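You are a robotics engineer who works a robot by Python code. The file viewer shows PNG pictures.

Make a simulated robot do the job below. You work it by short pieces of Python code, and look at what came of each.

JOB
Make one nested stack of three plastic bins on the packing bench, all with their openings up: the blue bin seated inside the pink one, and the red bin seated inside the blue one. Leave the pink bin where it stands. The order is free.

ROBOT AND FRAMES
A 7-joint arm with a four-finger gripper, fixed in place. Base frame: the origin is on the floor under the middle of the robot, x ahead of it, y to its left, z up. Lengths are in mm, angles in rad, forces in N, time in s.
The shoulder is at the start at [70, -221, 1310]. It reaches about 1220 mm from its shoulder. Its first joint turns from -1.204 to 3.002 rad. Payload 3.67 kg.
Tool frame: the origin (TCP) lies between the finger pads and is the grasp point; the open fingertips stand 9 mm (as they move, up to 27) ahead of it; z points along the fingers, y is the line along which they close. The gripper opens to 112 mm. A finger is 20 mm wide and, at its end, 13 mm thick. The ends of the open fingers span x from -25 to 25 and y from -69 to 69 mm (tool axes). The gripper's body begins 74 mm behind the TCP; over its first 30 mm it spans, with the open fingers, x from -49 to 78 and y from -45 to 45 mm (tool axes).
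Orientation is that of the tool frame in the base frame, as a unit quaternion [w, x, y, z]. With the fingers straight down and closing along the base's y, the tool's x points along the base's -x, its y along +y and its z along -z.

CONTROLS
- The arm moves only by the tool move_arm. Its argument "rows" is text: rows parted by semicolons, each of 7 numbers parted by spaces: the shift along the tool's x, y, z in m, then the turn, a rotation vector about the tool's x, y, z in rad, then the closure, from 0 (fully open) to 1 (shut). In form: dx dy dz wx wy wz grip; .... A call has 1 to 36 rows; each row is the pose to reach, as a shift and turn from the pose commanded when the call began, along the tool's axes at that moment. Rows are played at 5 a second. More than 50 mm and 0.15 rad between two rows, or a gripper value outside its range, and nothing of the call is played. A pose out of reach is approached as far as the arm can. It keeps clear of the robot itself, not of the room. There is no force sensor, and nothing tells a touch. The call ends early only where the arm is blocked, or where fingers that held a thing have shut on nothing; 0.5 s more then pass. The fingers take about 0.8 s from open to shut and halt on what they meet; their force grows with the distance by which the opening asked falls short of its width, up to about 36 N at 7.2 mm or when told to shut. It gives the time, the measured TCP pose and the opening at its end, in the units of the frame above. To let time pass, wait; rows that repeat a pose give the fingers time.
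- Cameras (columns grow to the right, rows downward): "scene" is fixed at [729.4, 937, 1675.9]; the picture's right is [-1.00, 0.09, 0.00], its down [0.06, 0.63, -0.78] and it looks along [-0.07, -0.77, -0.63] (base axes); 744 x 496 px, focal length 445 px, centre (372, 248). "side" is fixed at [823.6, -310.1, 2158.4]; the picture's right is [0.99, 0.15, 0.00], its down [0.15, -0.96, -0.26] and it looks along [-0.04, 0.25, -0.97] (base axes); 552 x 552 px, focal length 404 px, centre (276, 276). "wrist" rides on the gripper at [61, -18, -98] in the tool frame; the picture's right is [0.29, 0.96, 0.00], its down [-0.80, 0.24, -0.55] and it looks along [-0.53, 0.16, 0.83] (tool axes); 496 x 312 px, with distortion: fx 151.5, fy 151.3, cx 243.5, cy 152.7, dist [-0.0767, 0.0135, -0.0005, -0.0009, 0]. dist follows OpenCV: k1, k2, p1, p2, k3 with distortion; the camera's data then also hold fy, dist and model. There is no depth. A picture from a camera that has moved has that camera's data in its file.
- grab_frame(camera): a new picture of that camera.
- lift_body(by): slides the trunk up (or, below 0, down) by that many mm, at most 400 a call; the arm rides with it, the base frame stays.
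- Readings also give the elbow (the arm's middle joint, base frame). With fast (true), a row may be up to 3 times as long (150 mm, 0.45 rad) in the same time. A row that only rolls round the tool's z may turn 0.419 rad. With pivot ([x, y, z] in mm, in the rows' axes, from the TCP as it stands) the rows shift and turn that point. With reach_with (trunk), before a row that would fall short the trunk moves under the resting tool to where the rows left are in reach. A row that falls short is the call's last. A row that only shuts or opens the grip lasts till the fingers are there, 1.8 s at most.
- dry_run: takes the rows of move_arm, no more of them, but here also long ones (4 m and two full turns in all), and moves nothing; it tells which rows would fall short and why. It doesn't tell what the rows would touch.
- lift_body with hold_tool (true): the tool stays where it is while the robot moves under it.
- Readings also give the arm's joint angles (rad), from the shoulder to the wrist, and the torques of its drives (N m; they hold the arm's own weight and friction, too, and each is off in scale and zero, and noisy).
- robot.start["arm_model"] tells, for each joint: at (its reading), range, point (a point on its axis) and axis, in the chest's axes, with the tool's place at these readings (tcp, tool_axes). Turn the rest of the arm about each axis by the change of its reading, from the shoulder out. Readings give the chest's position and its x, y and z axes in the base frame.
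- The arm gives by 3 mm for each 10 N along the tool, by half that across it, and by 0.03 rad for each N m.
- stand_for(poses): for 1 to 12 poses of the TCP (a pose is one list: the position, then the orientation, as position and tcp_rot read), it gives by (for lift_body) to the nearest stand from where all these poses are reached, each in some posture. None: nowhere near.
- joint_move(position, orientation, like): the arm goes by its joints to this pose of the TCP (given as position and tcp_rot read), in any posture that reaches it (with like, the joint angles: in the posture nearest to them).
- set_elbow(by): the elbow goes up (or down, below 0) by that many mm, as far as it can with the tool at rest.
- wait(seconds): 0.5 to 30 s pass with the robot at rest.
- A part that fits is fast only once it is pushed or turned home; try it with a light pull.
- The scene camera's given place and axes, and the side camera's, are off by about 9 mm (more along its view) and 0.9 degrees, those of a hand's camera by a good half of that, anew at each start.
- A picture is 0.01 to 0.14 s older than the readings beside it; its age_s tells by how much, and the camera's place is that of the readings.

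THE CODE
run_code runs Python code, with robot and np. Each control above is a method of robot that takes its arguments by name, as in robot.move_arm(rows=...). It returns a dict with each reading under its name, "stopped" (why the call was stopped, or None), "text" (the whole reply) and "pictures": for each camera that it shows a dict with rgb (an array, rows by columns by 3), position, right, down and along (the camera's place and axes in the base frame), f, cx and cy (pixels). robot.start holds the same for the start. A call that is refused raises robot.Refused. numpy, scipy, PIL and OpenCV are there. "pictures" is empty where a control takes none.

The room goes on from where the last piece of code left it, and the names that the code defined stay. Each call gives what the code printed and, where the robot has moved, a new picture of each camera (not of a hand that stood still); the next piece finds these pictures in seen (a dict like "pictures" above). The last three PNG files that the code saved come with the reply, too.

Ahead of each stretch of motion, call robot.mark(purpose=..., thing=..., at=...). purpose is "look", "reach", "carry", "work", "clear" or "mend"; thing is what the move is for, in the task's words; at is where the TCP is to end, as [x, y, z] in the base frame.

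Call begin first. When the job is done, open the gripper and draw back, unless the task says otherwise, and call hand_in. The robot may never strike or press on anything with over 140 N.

Request:
begin()

```text
The code runs in /workdir/runs/start0.
clock: 0.0
position: [294.5, 327.4, 1318.2]
tcp_rot: [0.0, 0.0, 1.0, 0.0]
opening: 112.2
joint angles: [2.852, -0.209, 1.267, 1.916, -0.264, -0.956, 1.422]
joint torques: [14.95, 28.29, 4.87, -11.29, -0.23, 0.37, 0.12]
elbow: [225.6, -78.6, 1787.9]
trunk travel left (down, up): [-758.0, 82.0]
chest position: [1.4, 0.7, 1310.1]
chest axes: [[1.0, -0.0002, -0.0001], [0.0002, 1.0, 0.0], [0.0001, 0.0, 1.0]]
at 0 s; pictures: scene, wrist, side
```

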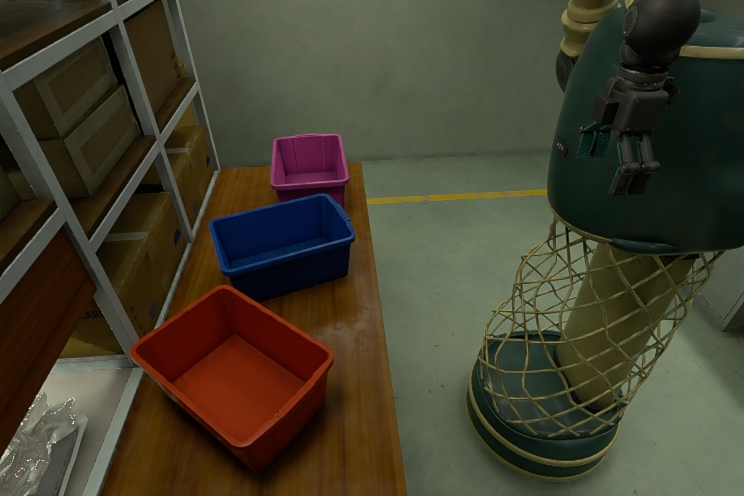

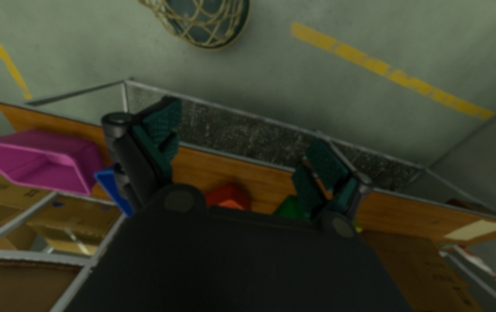

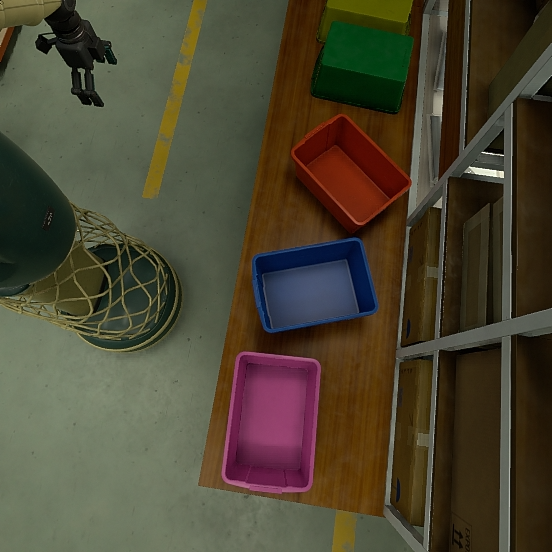

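```python
from PIL import Image
import cv2
S=robot.start
print({k:v for k,v in S.items() if k not in('pictures',)})
for n,p in S['pictures'].items():
    print(n,{k:v for k,v in p.items() if k!='rgb'})
def crop(p,box,s,name,grid=True):
    x0,y0,x1,y1=box
    im=cv2.resize(p['rgb'][y0:y1,x0:x1],None,fx=s,fy=s,interpolation=cv2.INTER_CUBIC)
    Image.fromarray(im).save(name)
crop(S['pictures']['side'],(200,220,400,510),4,'a.png')
crop(S['pictures']['scene'],(180,110,380,320),5,'b.png')
crop(S['pictures']['scene'],(110,260,360,490),4,'c.png')
```

```text
{'stopped': None, 'text': 'clock: 0.0\nposition: [294.5, 327.4, 1318.2]\ntcp_rot: [0.0, 0.0, 1.0, 0.0]\nopening: 112.2\njoint angles: [2.852, -0.209, 1.267, 1.916, -0.264, -0.956, 1.422]\njoint torques: [14.95, 28.29, 4.87, -11.29, -0.23, 0.37, 0.12]\nelbow: [225.6, -78.6, 1787.9]\ntrunk travel left (down, up): [-758.0, 82.0]\nchest position: [1.4, 0.7, 1310.1]\nchest axes: [[1.0, -0.0002, -0.0001], [0.0002, 1.0, 0.0], [0.0001, 0.0, 1.0]]', 'clock': 0.0, 'position': [294.5, 327.4, 1318.2], 'tcp_rot': [0.0, 0.0, 1.0, 0.0], 'opening': 112.2, 'joint angles': [2.852, -0.209, 1.267, 1.916, -0.264, -0.956, 1.422], 'joint torques': [14.95, 28.29, 4.87, -11.29, -0.23, 0.37, 0.12], 'elbow': [225.6, -78.6, 1787.9], 'trunk travel left (down, up)': [-758.0, 82.0], 'chest position': [1.4, 0.7, 1310.1], 'chest axes': [[1.0, -0.0002, -0.0001], [0.0002, 1.0, 0.0], [0.0001, 0.0, 1.0]], 'arm_model': {'at': [2.85187, -0.20944, 1.26711, 1.91637, -0.26389, -0.95609, 1.42175], 'range': [[-1.15192, 2.96706], [-0.40143, 2.56563], [-2.56563, 2.56563], [0.03491, 2.51327], [-2.86234, 2.86234], [-2.00713, 2.00713], [-3.00197, 3.00197]], 'point': [[69.9, -136.2, 0.1], [69.9, -221.5, 0.1], [113.5, -189.0, 146.3], [223.6, -79.2, 477.4], [254.7, 63.6, 417.7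], [294.4, 327.3, 229.4], [294.4, 327.3, 174.4]], 'axis': [[0.0, -1.0, 0.0], [0.9583, 0.0, -0.2857], [0.2794, 0.208, 0.9374], [-0.9322, 0.2925, 0.213], [0.1216, 0.8078, -0.5768], [0.9889, -0.1488, 0.0001], [0.0001, 0.0, -1.0]], 'slides': [False, False, False, False, False, False, False], 'tcp': [294.5, 327.3, 7.9], 'tool_axes': [[-1.0, 0.0003, -0.0001], [0.0003, 1.0, 0.0], [0.0001, 0.0, -1.0]]}}
scene {'position': array([ 729.4,  937. , 1675.9]), 'right': array([-0.9958,  0.0914,  0.    ]), 'down': array([ 0.0575,  0.6263, -0.7774]), 'along': array([-0.0711, -0.7742, -0.6289]), 'f': 445.4, 'cx': 372.0, 'cy': 248.0, 'age_s': 0.026}
wrist {'position': array([ 234.4,  308.2, 1416.7]), 'right': array([-0.2876,  0.9578,  0.0016]), 'down': array([0.7976, 0.2386, 0.5539]), 'along': array([ 0.5302,  0.1606, -0.8326]), 'f': 151.5, 'cx': 243.5, 'cy': 152.7, 'fy': 151.3, 'dist': array([-0.0767,  0.0135, -0.0005, -0.0009,  0.    ]), 'model': 'radial', 'age_s': 0.042}
side {'position': array([ 823.6, -310.1, 2158.4]), 'right': array([0.9886, 0.1503, 0.    ]), 'down': array([ 0.1453, -0.9558, -0.2556]), 'along': array([-0.0384,  0.2527, -0.9668]), 'f': 403.7, 'cx': 276.0, 'cy': 276.0, 'age_s': 0.035}
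at 0 s; pictures: a.png, b.png, c.png
```

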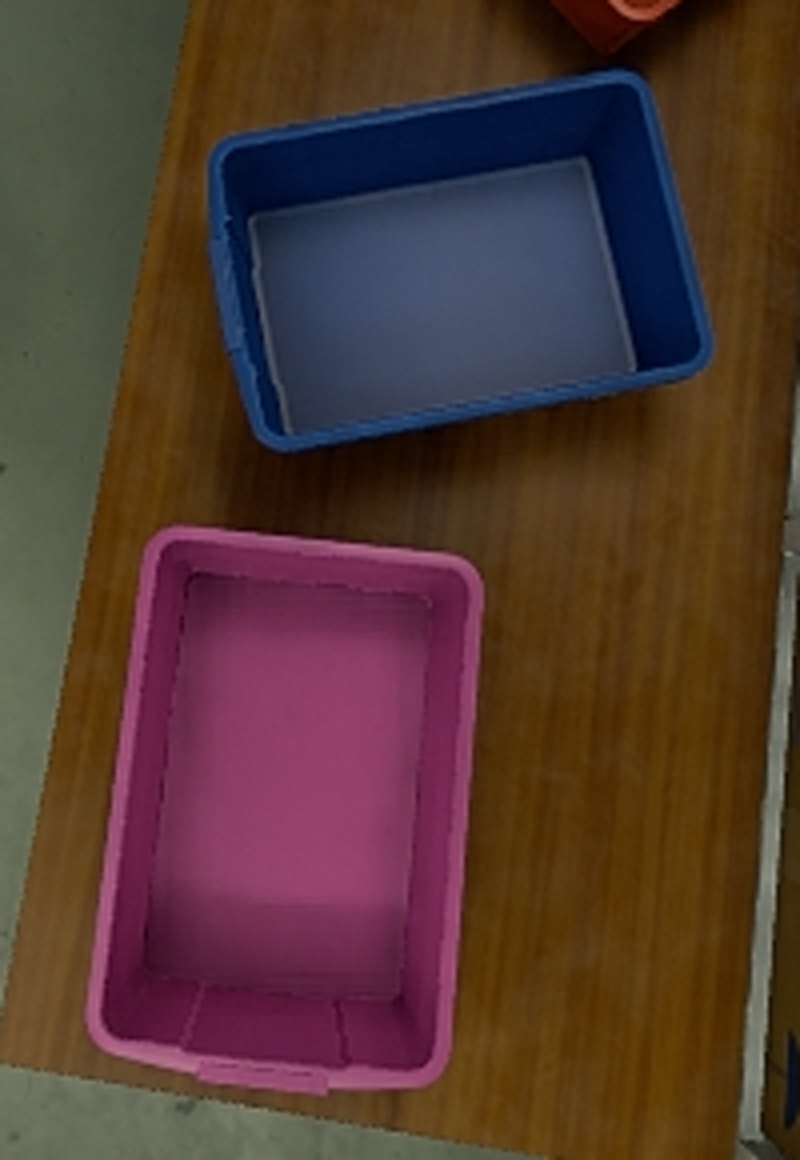

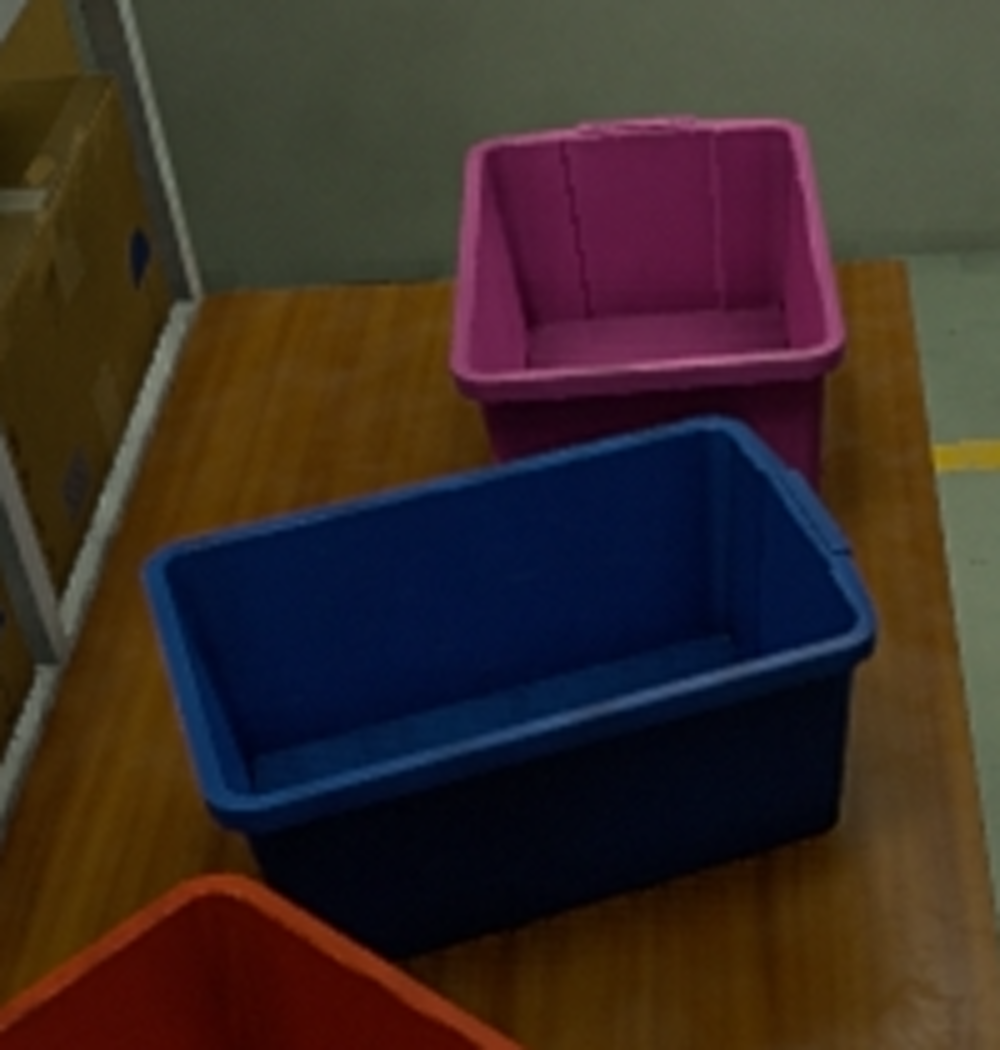

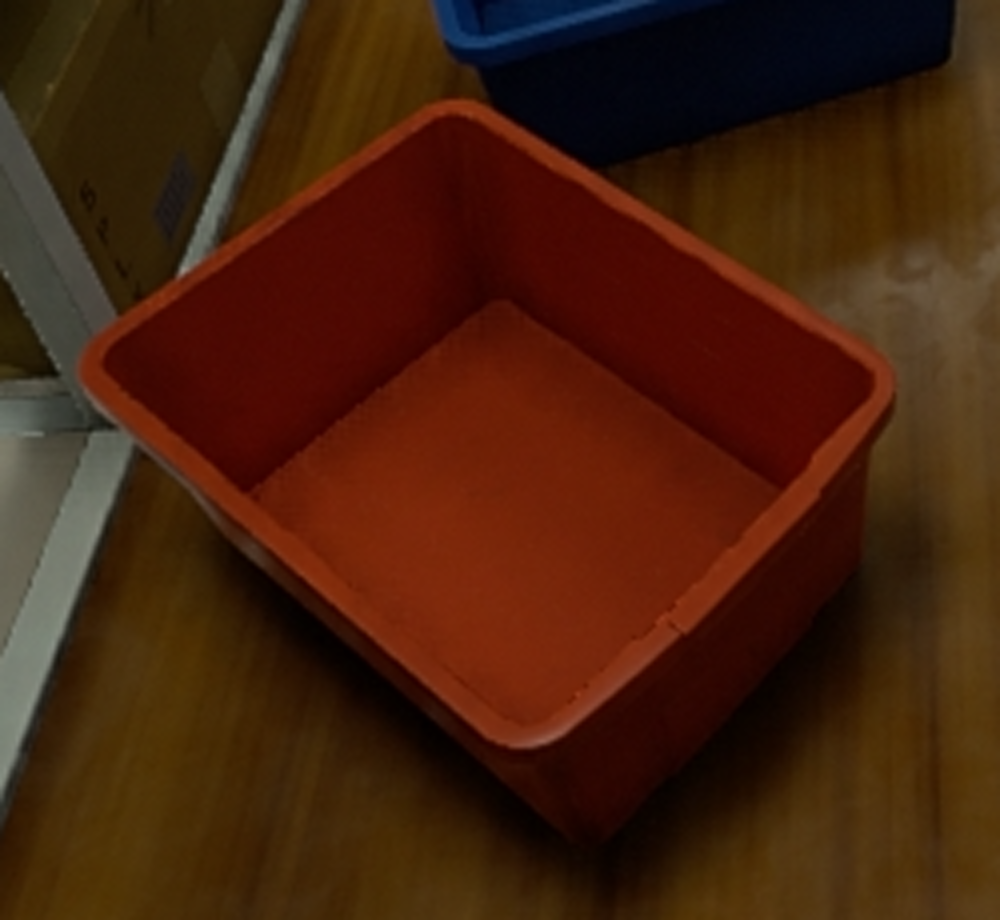

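```python
def avg(cam,n=6):
    ims=[]
    for i in range(n):
        r=robot.grab_frame(camera=cam); p=r['pictures'][cam]; ims.append(p['rgb'].astype(np.float32))
    p=dict(p); p['f32']=np.mean(ims,0); p['rgb']=np.clip(p['f32']+.5,0,255).astype(np.uint8); return p
P0={c:avg(c) for c in('scene','side','wrist')}
def crop(p,box,s,name,gam=0.7):
    x0,y0,x1,y1=box
    im=cv2.resize(p['rgb'][y0:y1,x0:x1],None,fx=s,fy=s,interpolation=cv2.INTER_CUBIC)
    im=(255*(im/255.)**gam).astype(np.uint8)
    Image.fromarray(im).save(name)
crop(P0['side'],(280,100,420,245),7,'a.png')
crop(P0['side'],(240,225,390,345),7,'b.png')
crop(P0['side'],(205,340,335,505),7,'c.png')
```

```text
at 0 s; pictures: a.png, b.png, c.png
```

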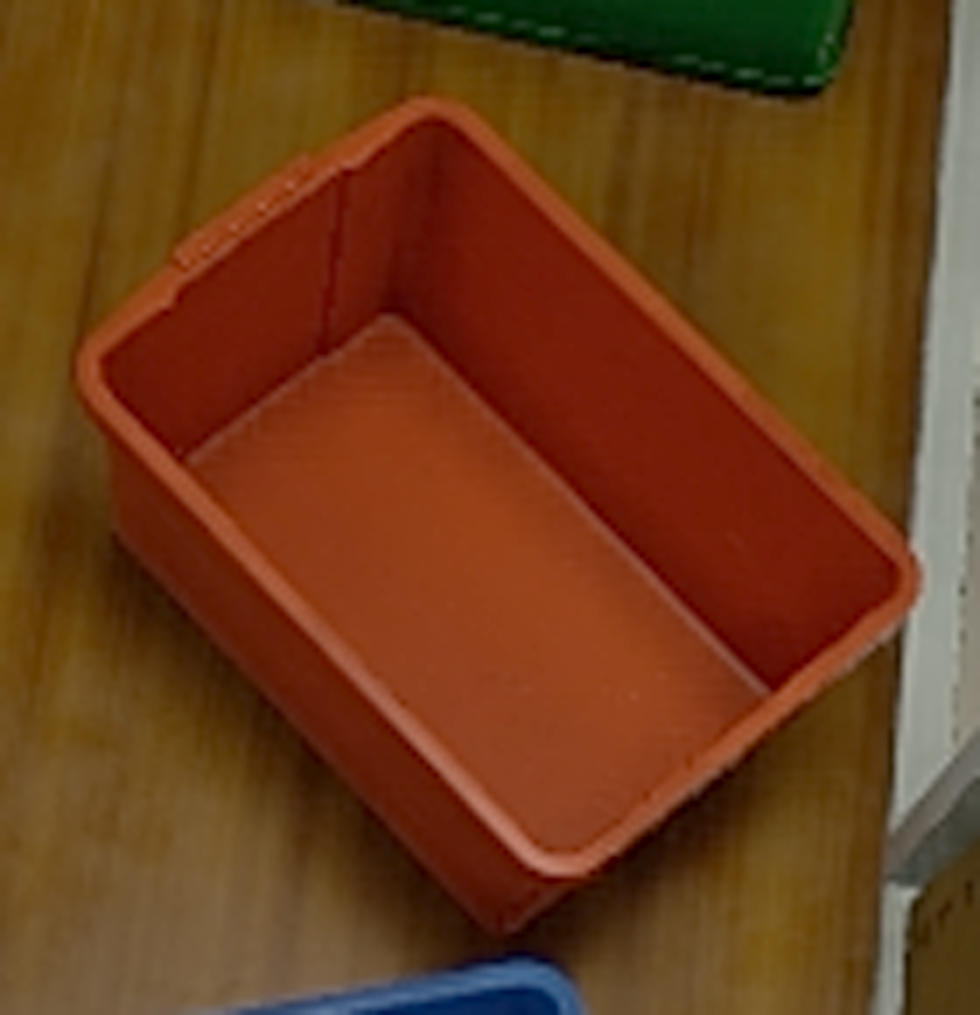

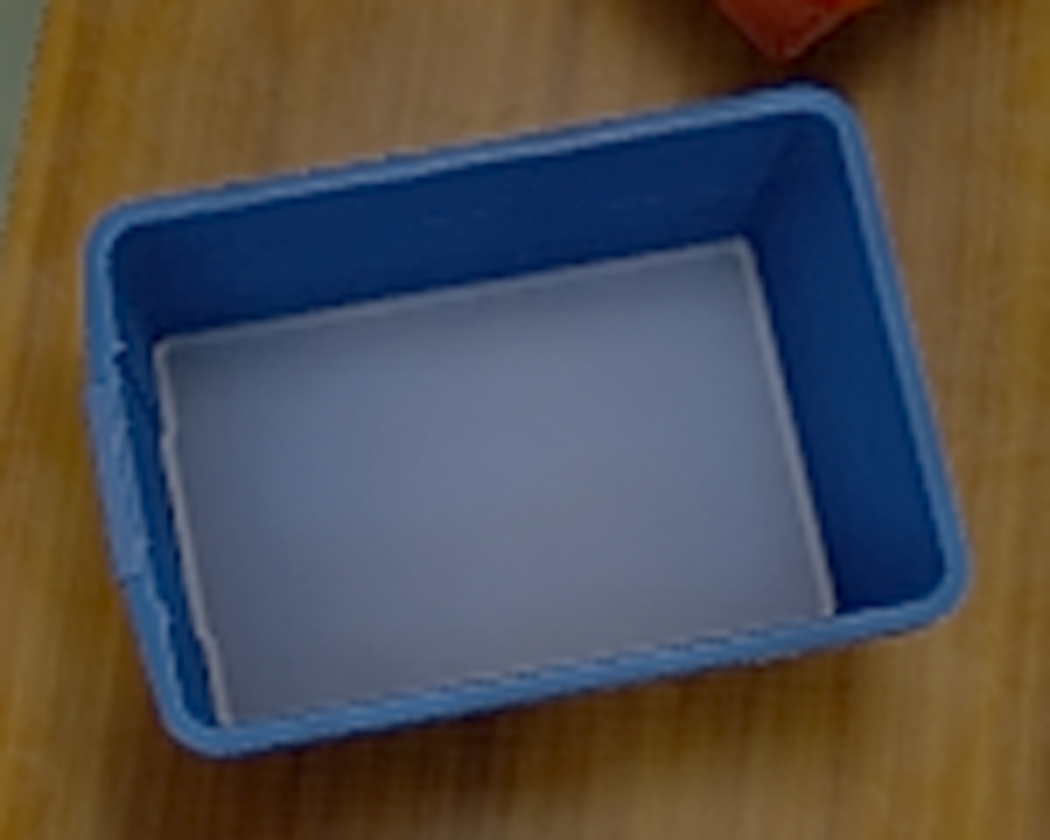

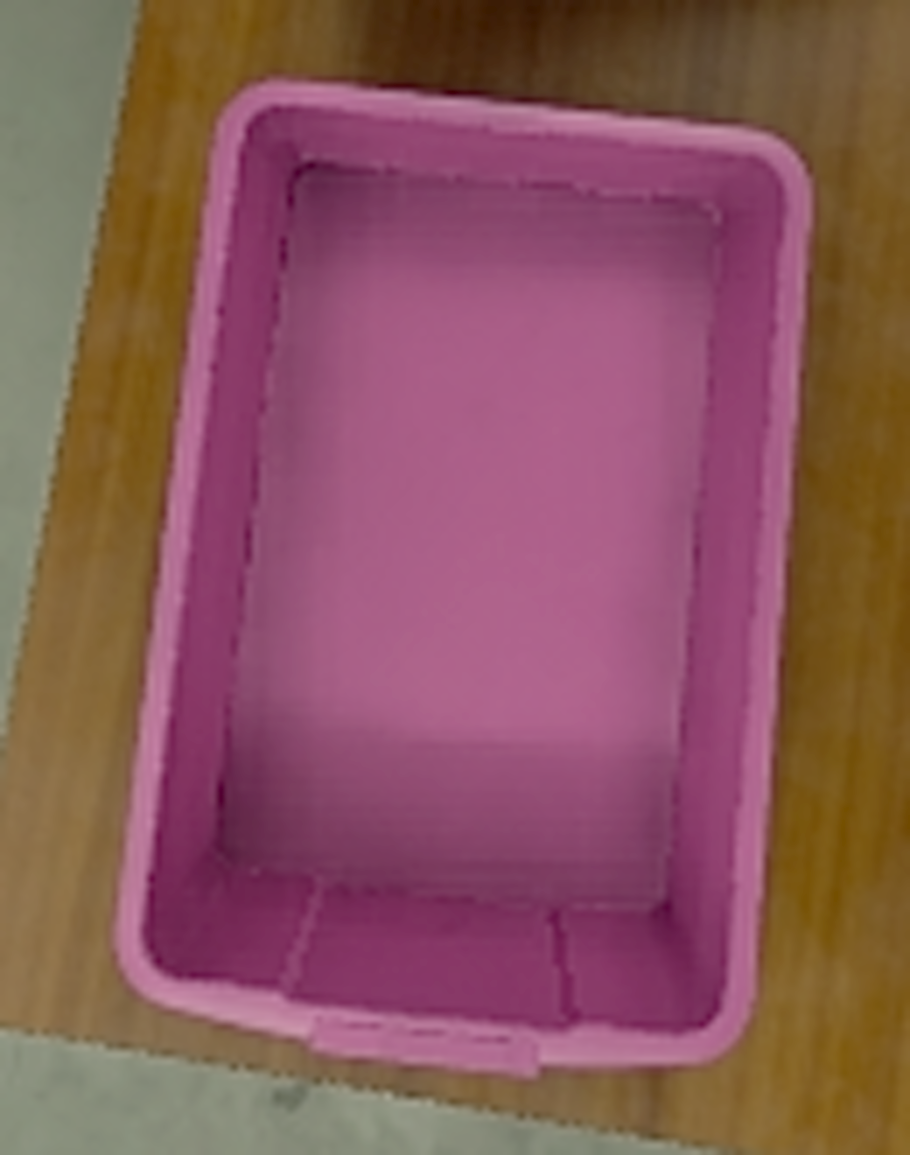

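```python
from scipy.spatial.transform import Rotation as Rot
from scipy.optimize import least_squares
np.set_printoptions(precision=3,suppress=True,linewidth=150)
def un(pts,o,s): return (np.array(pts,float)+.5)/s-.5+np.array(o)
def camR(p): return np.array([p['right'],p['down'],p['along']],float)
def ray(p,uv):
    uv=np.array(uv,float)
    if 'dist' in p:
        K=np.array([[p['f'],0,p['cx']],[0,p['fy'],p['cy']],[0,0,1]])
        xy=cv2.undistortPointsIter(uv.reshape(1,1,2),K,np.array(p['dist']),None,None,(3,100,1e-9)).ravel()
    else: xy=(uv-[p['cx'],p['cy']])/p['f']
    d=np.r_[xy,1]@camR(p); return np.array(p['position'],float),d/np.linalg.norm(d)
def proj(p,X):
    X=np.atleast_2d(X); c=(X-p['position'])@camR(p).T
    if 'dist' in p:
        K=np.array([[p['f'],0,p['cx']],[0,p['fy'],p['cy']],[0,0,1]])
        return cv2.projectPoints(c.astype(float),np.zeros(3),np.zeros(3),K,np.array(p['dist']))[0].reshape(-1,2)
    return c[:,:2]/c[:,2:]*p['f']+[p['cx'],p['cy']]
def tri(rays):
    A=sum(np.eye(3)-np.outer(d,d) for o,d in rays); b=sum((np.eye(3)-np.outer(d,d))@o for o,d in rays)
    X=np.linalg.solve(A,b); return X,[np.linalg.norm(np.cross(X-o,d)) for o,d in rays]
def onz(p,uv,z):
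    o,d=ray(p,uv); return o+d*(z-o[2])/d[2]
obs={'pink':(un([(243,103),(790,158),(727,1035),(142,980)],(205,340),7),un([(833,353),(466,375),(478,148),(793,128)],(180,110),5)),
'blue':(un([(108,225),(835,108),(948,600),(195,733)],(240,225),7),un([(866,630),(228,803),(157,560),(722,423)],(180,110),5)),
'red':(un([(432,108),(908,578),(562,862),(90,370)],(280,100),7),un([(522,735),(92,367),(458,108),(884,378)],(110,260),4))}
for n,(a,b) in obs.items():
    X=[]
    for u,v in zip(a,b):
        x,e=tri([ray(P0['side'],u),ray(P0['scene'],v)]); X.append(x); print(n,x,np.round(e,1))
    X=np.array(X); print([np.linalg.norm(X[i]-X[i-1]).round(1) for i in range(4)],X.mean(0))
# bench corners
print(tri([ray(P0['side'],(198,486)),ray(P0['scene'],un((905,261),(180,110),5))]))
print(tri([ray(P0['side'],(384,516)),ray(P0['scene'],un((203,293),(180,110),5))]))
# floor corners in pink
print(tri([ray(P0['side'],un((222,865),(205,340),7)),ray(P0['scene'],un((783,306),(180,110),5))]))
print(tri([ray(P0['side'],un((668,905),(205,340),7)),ray(P0['scene'],un((530,326),(180,110),5))]))
```

```text
pink [ 703.597 -248.168  983.735] [4.3 4.3]
pink [ 925.111 -237.219  987.528] [6.3 6.3]
pink [ 943.105 -562.832  980.887] [5.8 5.8]
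pink [ 719.696 -577.751  978.865] [6.6 6.6]
[np.float64(330.0), np.float64(221.8), np.float64(326.2), np.float64(223.9)] [ 822.877 -406.492  982.753]
blue [700.75   44.294 993.951] [4.8 4.8]
blue [1003.528  144.009  991.727] [7.4 7.4]
blue [1074.076  -64.16   985.677] [6.2 6.2]
blue [ 771.783 -166.184  989.056] [4.8 4.8]
[np.float64(222.2), np.float64(318.8), np.float64(219.9), np.float64(319.1)] [887.534 -10.51  990.103]
red [ 905.776  570.4   1000.38 ] [2.9 2.9]
red [1142.784  361.846  990.35 ] [8. 8.]
red [998.799 200.016 992.673] [9.4 9.4]
red [763.268 409.767 997.874] [4.6 4.6]
[np.float64(214.8), np.float64(315.9), np.float64(216.6), np.float64(315.4)] [952.656 385.507 995.319]
(array([ 634.089, -639.446,  835.099]), [np.float64(4.374141231400953), np.float64(4.374141231401208)])
(array([1181.864, -635.906,  838.162]), [np.float64(10.195045041076934), np.float64(10.195045041076927)])
(array([ 734.293, -558.743,  844.91 ]), [np.float64(6.639890117126535), np.float64(6.6398901171265425)])
(array([ 923.945, -545.752,  845.667]), [np.float64(7.901095632147203), np.float64(7.901095632147043)])
at 0 s; pictures: none, as the robot has not moved
```

```python
def adj(p,d):
    q=dict(p); R=camR(p)@Rot.from_rotvec(d[3:6]).as_matrix().T
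    q['right'],q['down'],q['along']=R; q['position']=np.array(p['position'])+d[:3]; return q
def Rz(a): return Rot.from_euler('z',a).as_matrix()
# bin frame: +u toward the tab end
sg={'pink':[(-1,-1),(-1,1),(1,1),(1,-1)],'blue':[(1,-1),(-1,-1),(-1,1),(1,1)],'red':[(1,-1),(-1,-1),(-1,1),(1,1)]}
names=['pink','blue','red']
def res(x):
    L,W,z=x[:3]; cs=adj(P0['side'],x[12:18]); cc=adj(P0['scene'],x[18:24]); r=[]
    for i,n in enumerate(names):
        c=x[3+3*i:6+3*i]
        X=np.array([[s[0]*L/2,s[1]*W/2,0] for s in sg[n]])@Rz(c[2]).T+[c[0],c[1],z]
        r+=list((proj(cs,X)-obs[n][0]).ravel()/.6)+list((proj(cc,X)-obs[n][1]).ravel()/.8)
    for d in(x[12:18],x[18:24]): r+=list(d[:3]/7)+list(d[3:]/.01)
    return np.array(r)
x0=np.r_[320,220,988,823,-406,-1.52,887,-10,np.pi+.32,952,385,np.pi-.72,np.zeros(12)]
f=least_squares(res,x0,x_scale='jac'); print(f.x,f.cost); print(f.fun); print(np.sqrt(np.diag(np.linalg.inv(f.jac.T@f.jac))))
X0=f.x
crop(P0['side'],(20,10,140,120),8,'a.png',.5)
crop(P0['scene'],(560,70,700,210),7,'b.png',.5)
crop(P0['wrist'],(0,0,496,312),3,'c.png',.6)
```

```text
[ 315.781  217.185 1006.236  834.597 -400.167   -1.517  898.08   -12.797    3.466  962.972  380.793    2.416   -1.147   -3.568   -9.425    0.006
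   -0.006   -0.001    1.147    3.568    9.425   -0.007   -0.016    0.004] 18.89144369420559
[ 0.228  0.946 -0.329  0.64   0.455 -0.037 -0.087 -1.529 -0.485 -1.597  0.676  0.656  1.121  0.712 -0.974 -0.083 -0.103  0.646 -0.453 -0.101  1.108
 -0.194 -0.313 -0.197 -0.967  0.313 -0.038  0.32   1.108 -0.417  0.352  0.433  1.259  0.011  0.739 -0.287 -1.476  0.702 -1.122 -0.267  1.245  1.085
 -0.97  -1.423 -1.538 -0.186  0.271 -0.131 -0.164 -0.51  -1.346  0.556 -0.619 -0.072  0.164  0.51   1.346 -0.672 -1.595  0.433]
[ 2.892  2.063 10.378  8.518  9.044  0.007  7.411  6.673  0.008  6.876  5.827  0.007  6.336  6.852  5.827  0.005  0.006  0.006  6.336  6.852  5.827
  0.003  0.005  0.006]
at 0 s; pictures: a.png, b.png, c.png
```

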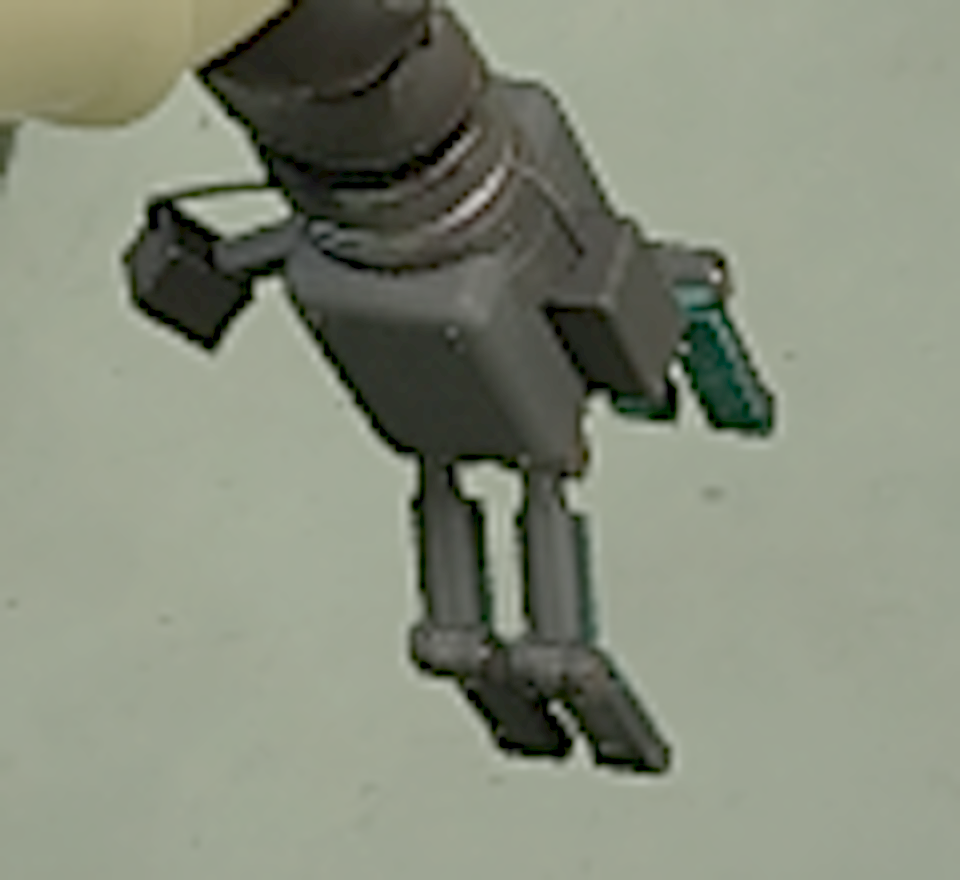

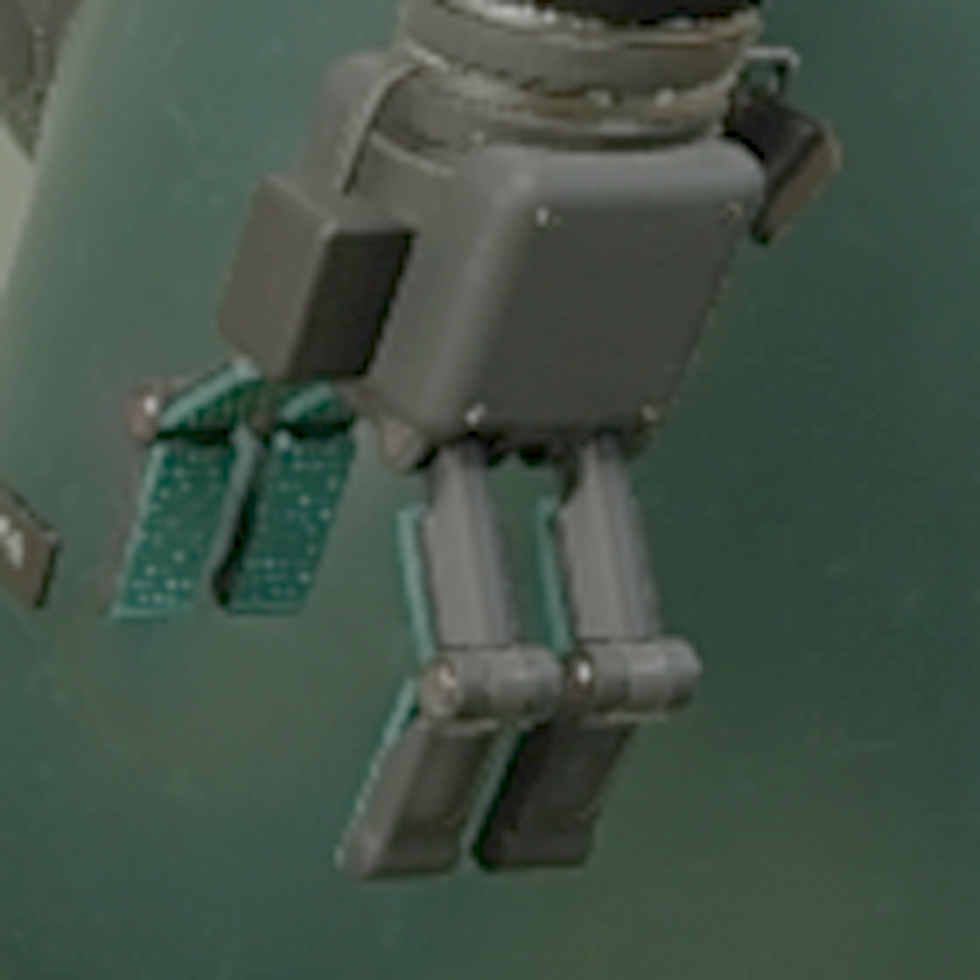

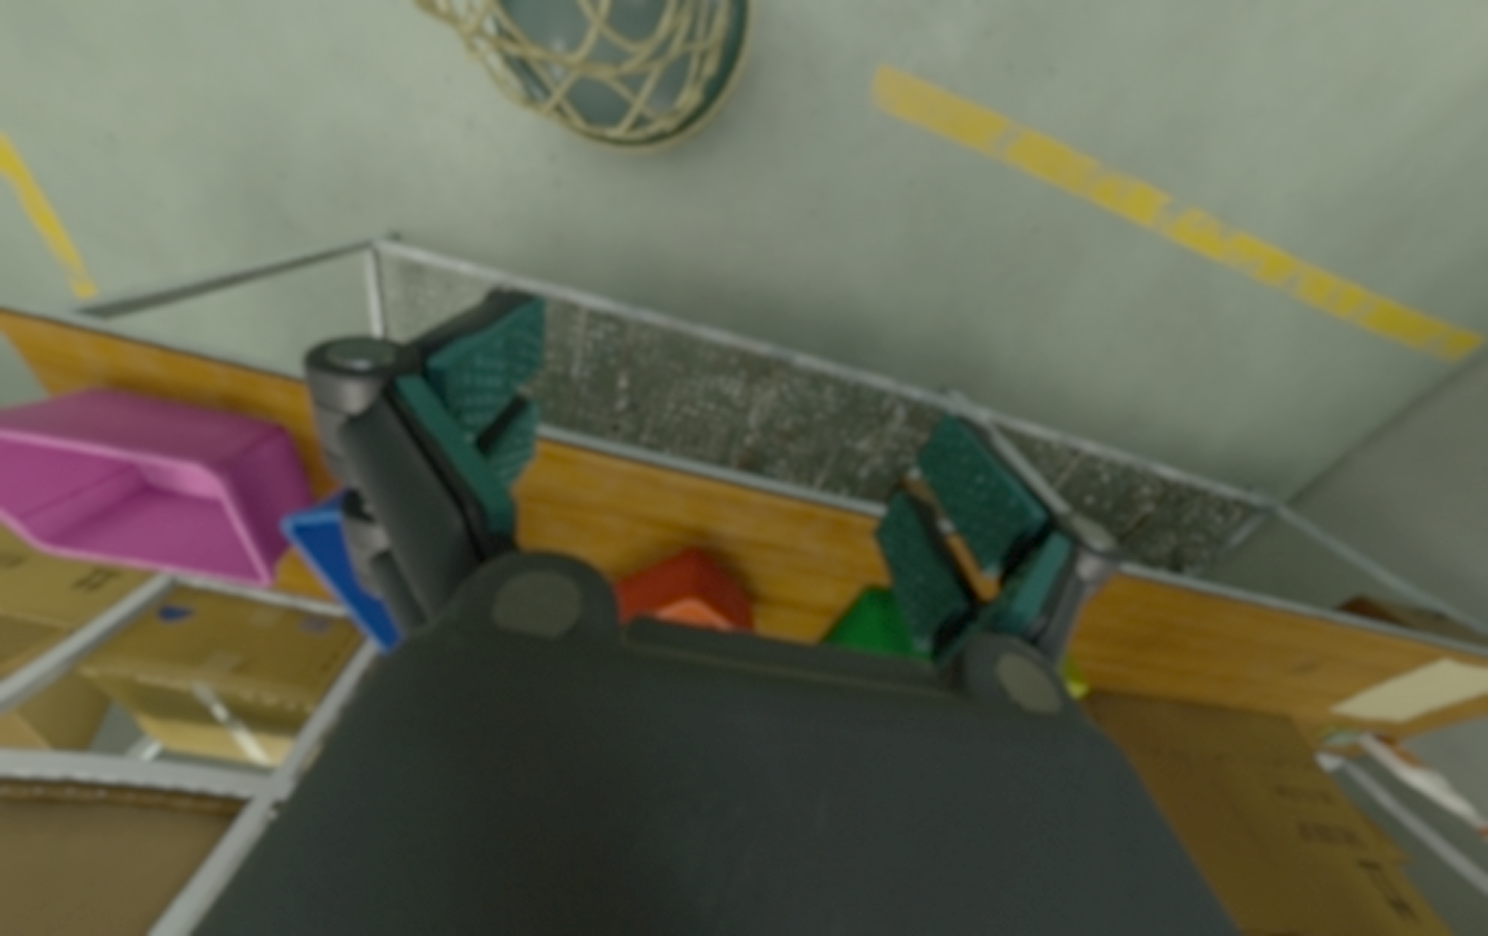

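```python
tips_scene=[((319.5,271.3,1309.2),un((110,620),(560,70),7)),((269.5,271.3,1309.2),un((302,612),(560,70),7)),((319.5,383.5,1309.2),un((335,860),(560,70),7))]
tips_side=[((319.5,383.5,1309.2),un((770,436),(20,10),8)),((319.5,258.4,1309.2),un((670,774),(20,10),8)),((269.5,258.4,1309.2),un((500,753),(20,10),8))]
for nm,T,d in(('scene',tips_scene,X0[18:24]),('side',tips_side,X0[12:18])):
    for X,u in T: print(nm,u,proj(P0[nm],X),proj(adj(P0[nm],d),X))
crop(P0['side'],(40,170,220,370),5,'a.png',.6)
crop(P0['scene'],(440,290,660,496),5,'b.png',.6)
crop(P0['side'],(180,440,420,552),5,'c.png',.6)
```

```text
scene [575.286 158.143] [[571.578 158.693]] [[576.108 162.407]]
scene [602.714 157.   ] [[599.146 157.456]] [[603.694 160.811]]
scene [607.429 192.429] [[603.402 192.895]] [[608.141 196.447]]
side [115.812  64.062] [[119.349  69.653]] [[116.118  67.3  ]]
side [103.312 106.312] [[106.603 112.078]] [[103.073 109.839]]
side [ 82.062 103.688] [[ 86.693 109.422]] [[ 82.919 107.09 ]]
at 0 s; pictures: a.png, b.png, c.png
```

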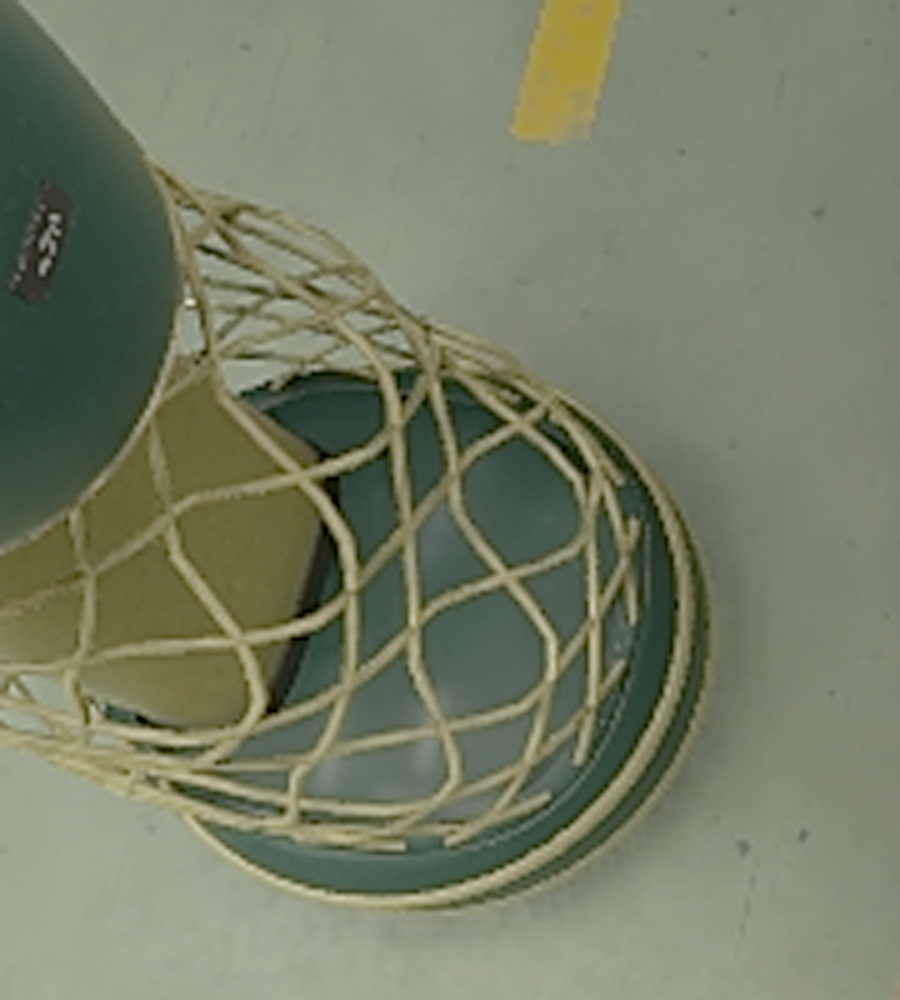

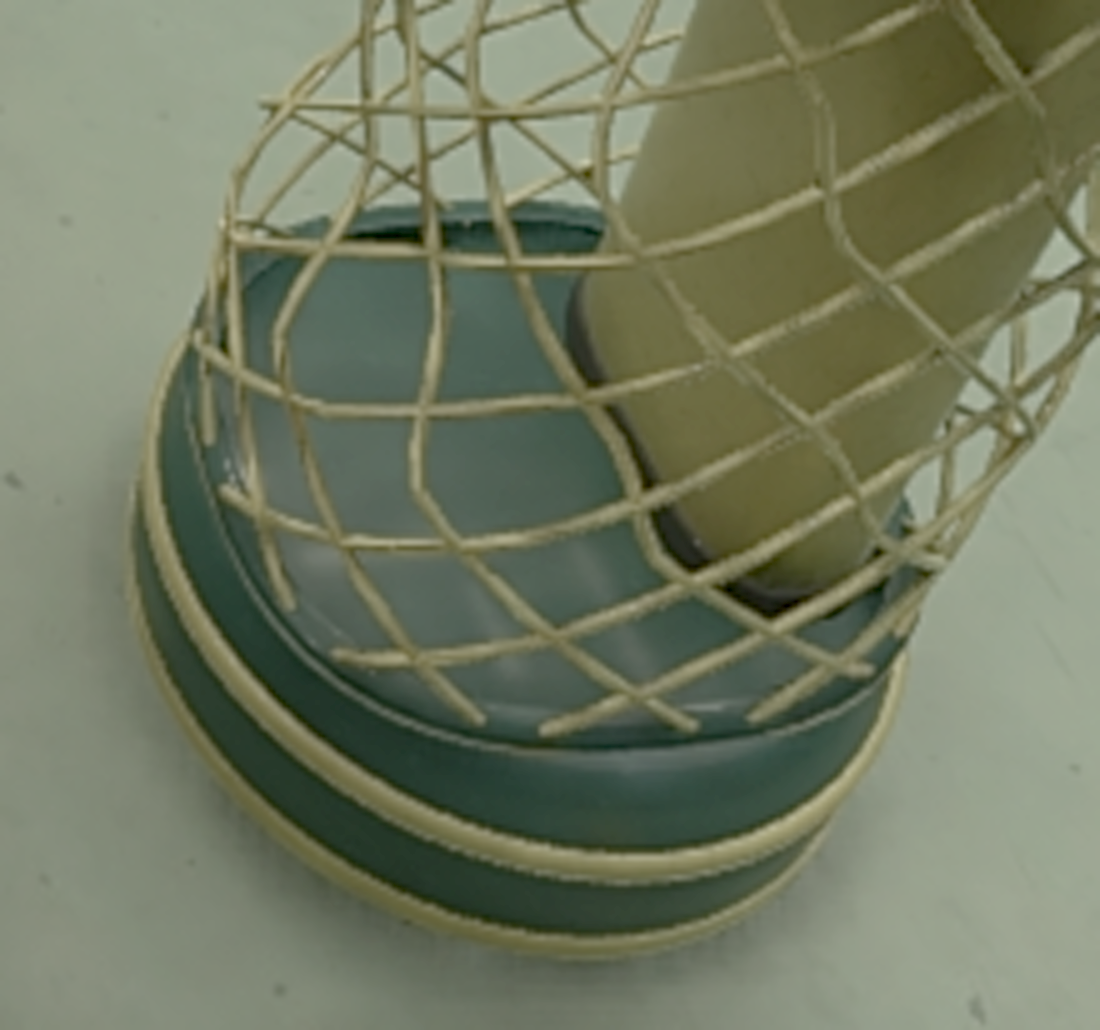

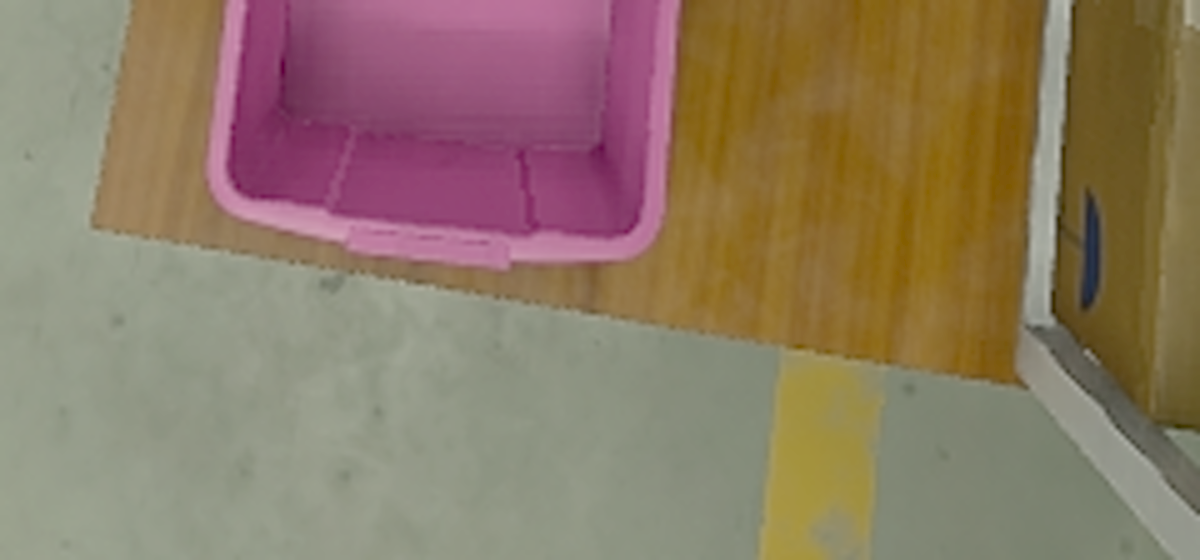

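```python
speck=(un((743,847),(40,170),5),un((13,480),(440,290),5))
bc=[(un((91,228),(180,440),5),un((905,261),(180,110),5))]
def res2(x):
    r=list(res(x[:24])); cs=adj(P0['side'],x[12:18]); cc=adj(P0['scene'],x[18:24])
    for X,u in tips_scene: r+=list((proj(cc,X)[0]-u)/.8)
    for X,u in tips_side: r+=list((proj(cs,X)[0]-u)/.8)
    X=[x[24],x[25],0]; r+=list((proj(cs,X)[0]-speck[0])/.5)+list((proj(cc,X)[0]-speck[1])/.5)
    X=x[26:29]; r+=list((proj(cs,X)[0]-bc[0][0])/.5)+list((proj(cc,X)[0]-bc[0][1])/.5)
    return np.array(r)
print(onz(adj(P0['side'],X0[12:18]),speck[0],0),onz(adj(P0['scene'],X0[18:24]),speck[1],0))
print(onz(adj(P0['side'],X0[12:18]),un((803,835),(40,170),5),0))
f=least_squares(res2,np.r_[X0,300,-150,634,-639,850],x_scale='jac',loss='soft_l1'); print(f.x,f.cost); print(f.fun); print(np.sqrt(np.diag(np.linalg.inv(f.jac.T@f.jac))))
X1=f.x
```

```text
[ 343.797 -150.265    0.   ] [ 354.141 -171.44     0.   ]
[ 403.889 -128.361    0.   ]
[ 318.189  218.894  992.6    835.082 -404.553   -1.516  898.859  -14.319    3.468  963.978  382.07     2.418   -5.328   -5.19   -13.819    0.004
   -0.01     0.       2.466    8.386    5.332   -0.004   -0.012    0.005  350.305 -157.378  649.717 -630.473  847.91 ] 16.645713308947045
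[ 0.203  0.807 -0.387  0.609  0.242 -0.359 -0.184 -1.8   -0.714 -1.523  0.459  0.439  0.879  0.222 -1.184 -0.308 -0.132  0.585 -0.534 -0.075  0.993
 -0.122 -0.25  -0.126 -1.183  0.575 -0.018  0.304  0.916 -0.686  0.073  0.433  1.246 -0.132  0.737 -0.151 -1.315  0.899 -1.099 -0.32   1.806  0.948
 -0.821 -1.522 -1.696 -0.258  0.179 -0.024 -0.761 -0.741 -1.974  0.36  -1.021  0.022  0.352  1.198  0.762 -0.369 -1.214  0.462  0.137  0.445  0.226
  0.027 -0.323 -0.346  0.105 -0.382 -0.703  0.272  0.461  0.011  0.281  0.169  0.255  0.045  0.097  0.016  0.132 -0.024]
[1.93  1.475 3.252 5.428 4.848 0.007 4.501 3.873 0.007 4.294 4.091 0.007 5.977 6.137 5.796 0.004 0.005 0.005 4.312 4.956 3.225 0.003 0.005 0.005
 7.703 4.452 6.344 5.131 4.057]
at 0 s; pictures: none, as the robot has not moved
```

```python
CS=adj(P0['side'],X1[12:18]); CC=adj(P0['scene'],X1[18:24])
B={n:X1[3+3*i:6+3*i].copy() for i,n in enumerate(names)}; ZR=X1[2]
def rect(p,b,z,ext=(200,150),s=2.4,gam=.6,grid=True):
    u=np.arange(-ext[0],ext[0],1/s); v=np.arange(ext[1],-ext[1],-1/s)
    U,V=np.meshgrid(u,v); X=np.c_[U.ravel(),V.ravel(),0*U.ravel()]@Rz(b[2]).T+[b[0],b[1],z]
    uv=proj(p,X).astype(np.float32).reshape(*U.shape,2)
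    im=cv2.remap(p['rgb'],uv[...,0],uv[...,1],cv2.INTER_CUBIC); im=(255*(im/255.)**gam).astype(np.uint8)
    if grid:
        for a in range(-ext[0],ext[0]+1,10):
            for c in range(-ext[1],ext[1]+1,10):
                big=(a%50==0 and c%50==0)
                cv2.circle(im,(int(round((a+ext[0])*s)),int(round((ext[1]-c)*s))),2 if big else 0,(255,255,0) if big else (255,255,255),-1)
    return im
for n in names:
    Image.fromarray(np.vstack([rect(CS,B[n],ZR),rect(CC,B[n],ZR)])).save(n+'.png')
```

```text
at 0 s; pictures: pink.png, blue.png, red.png
```

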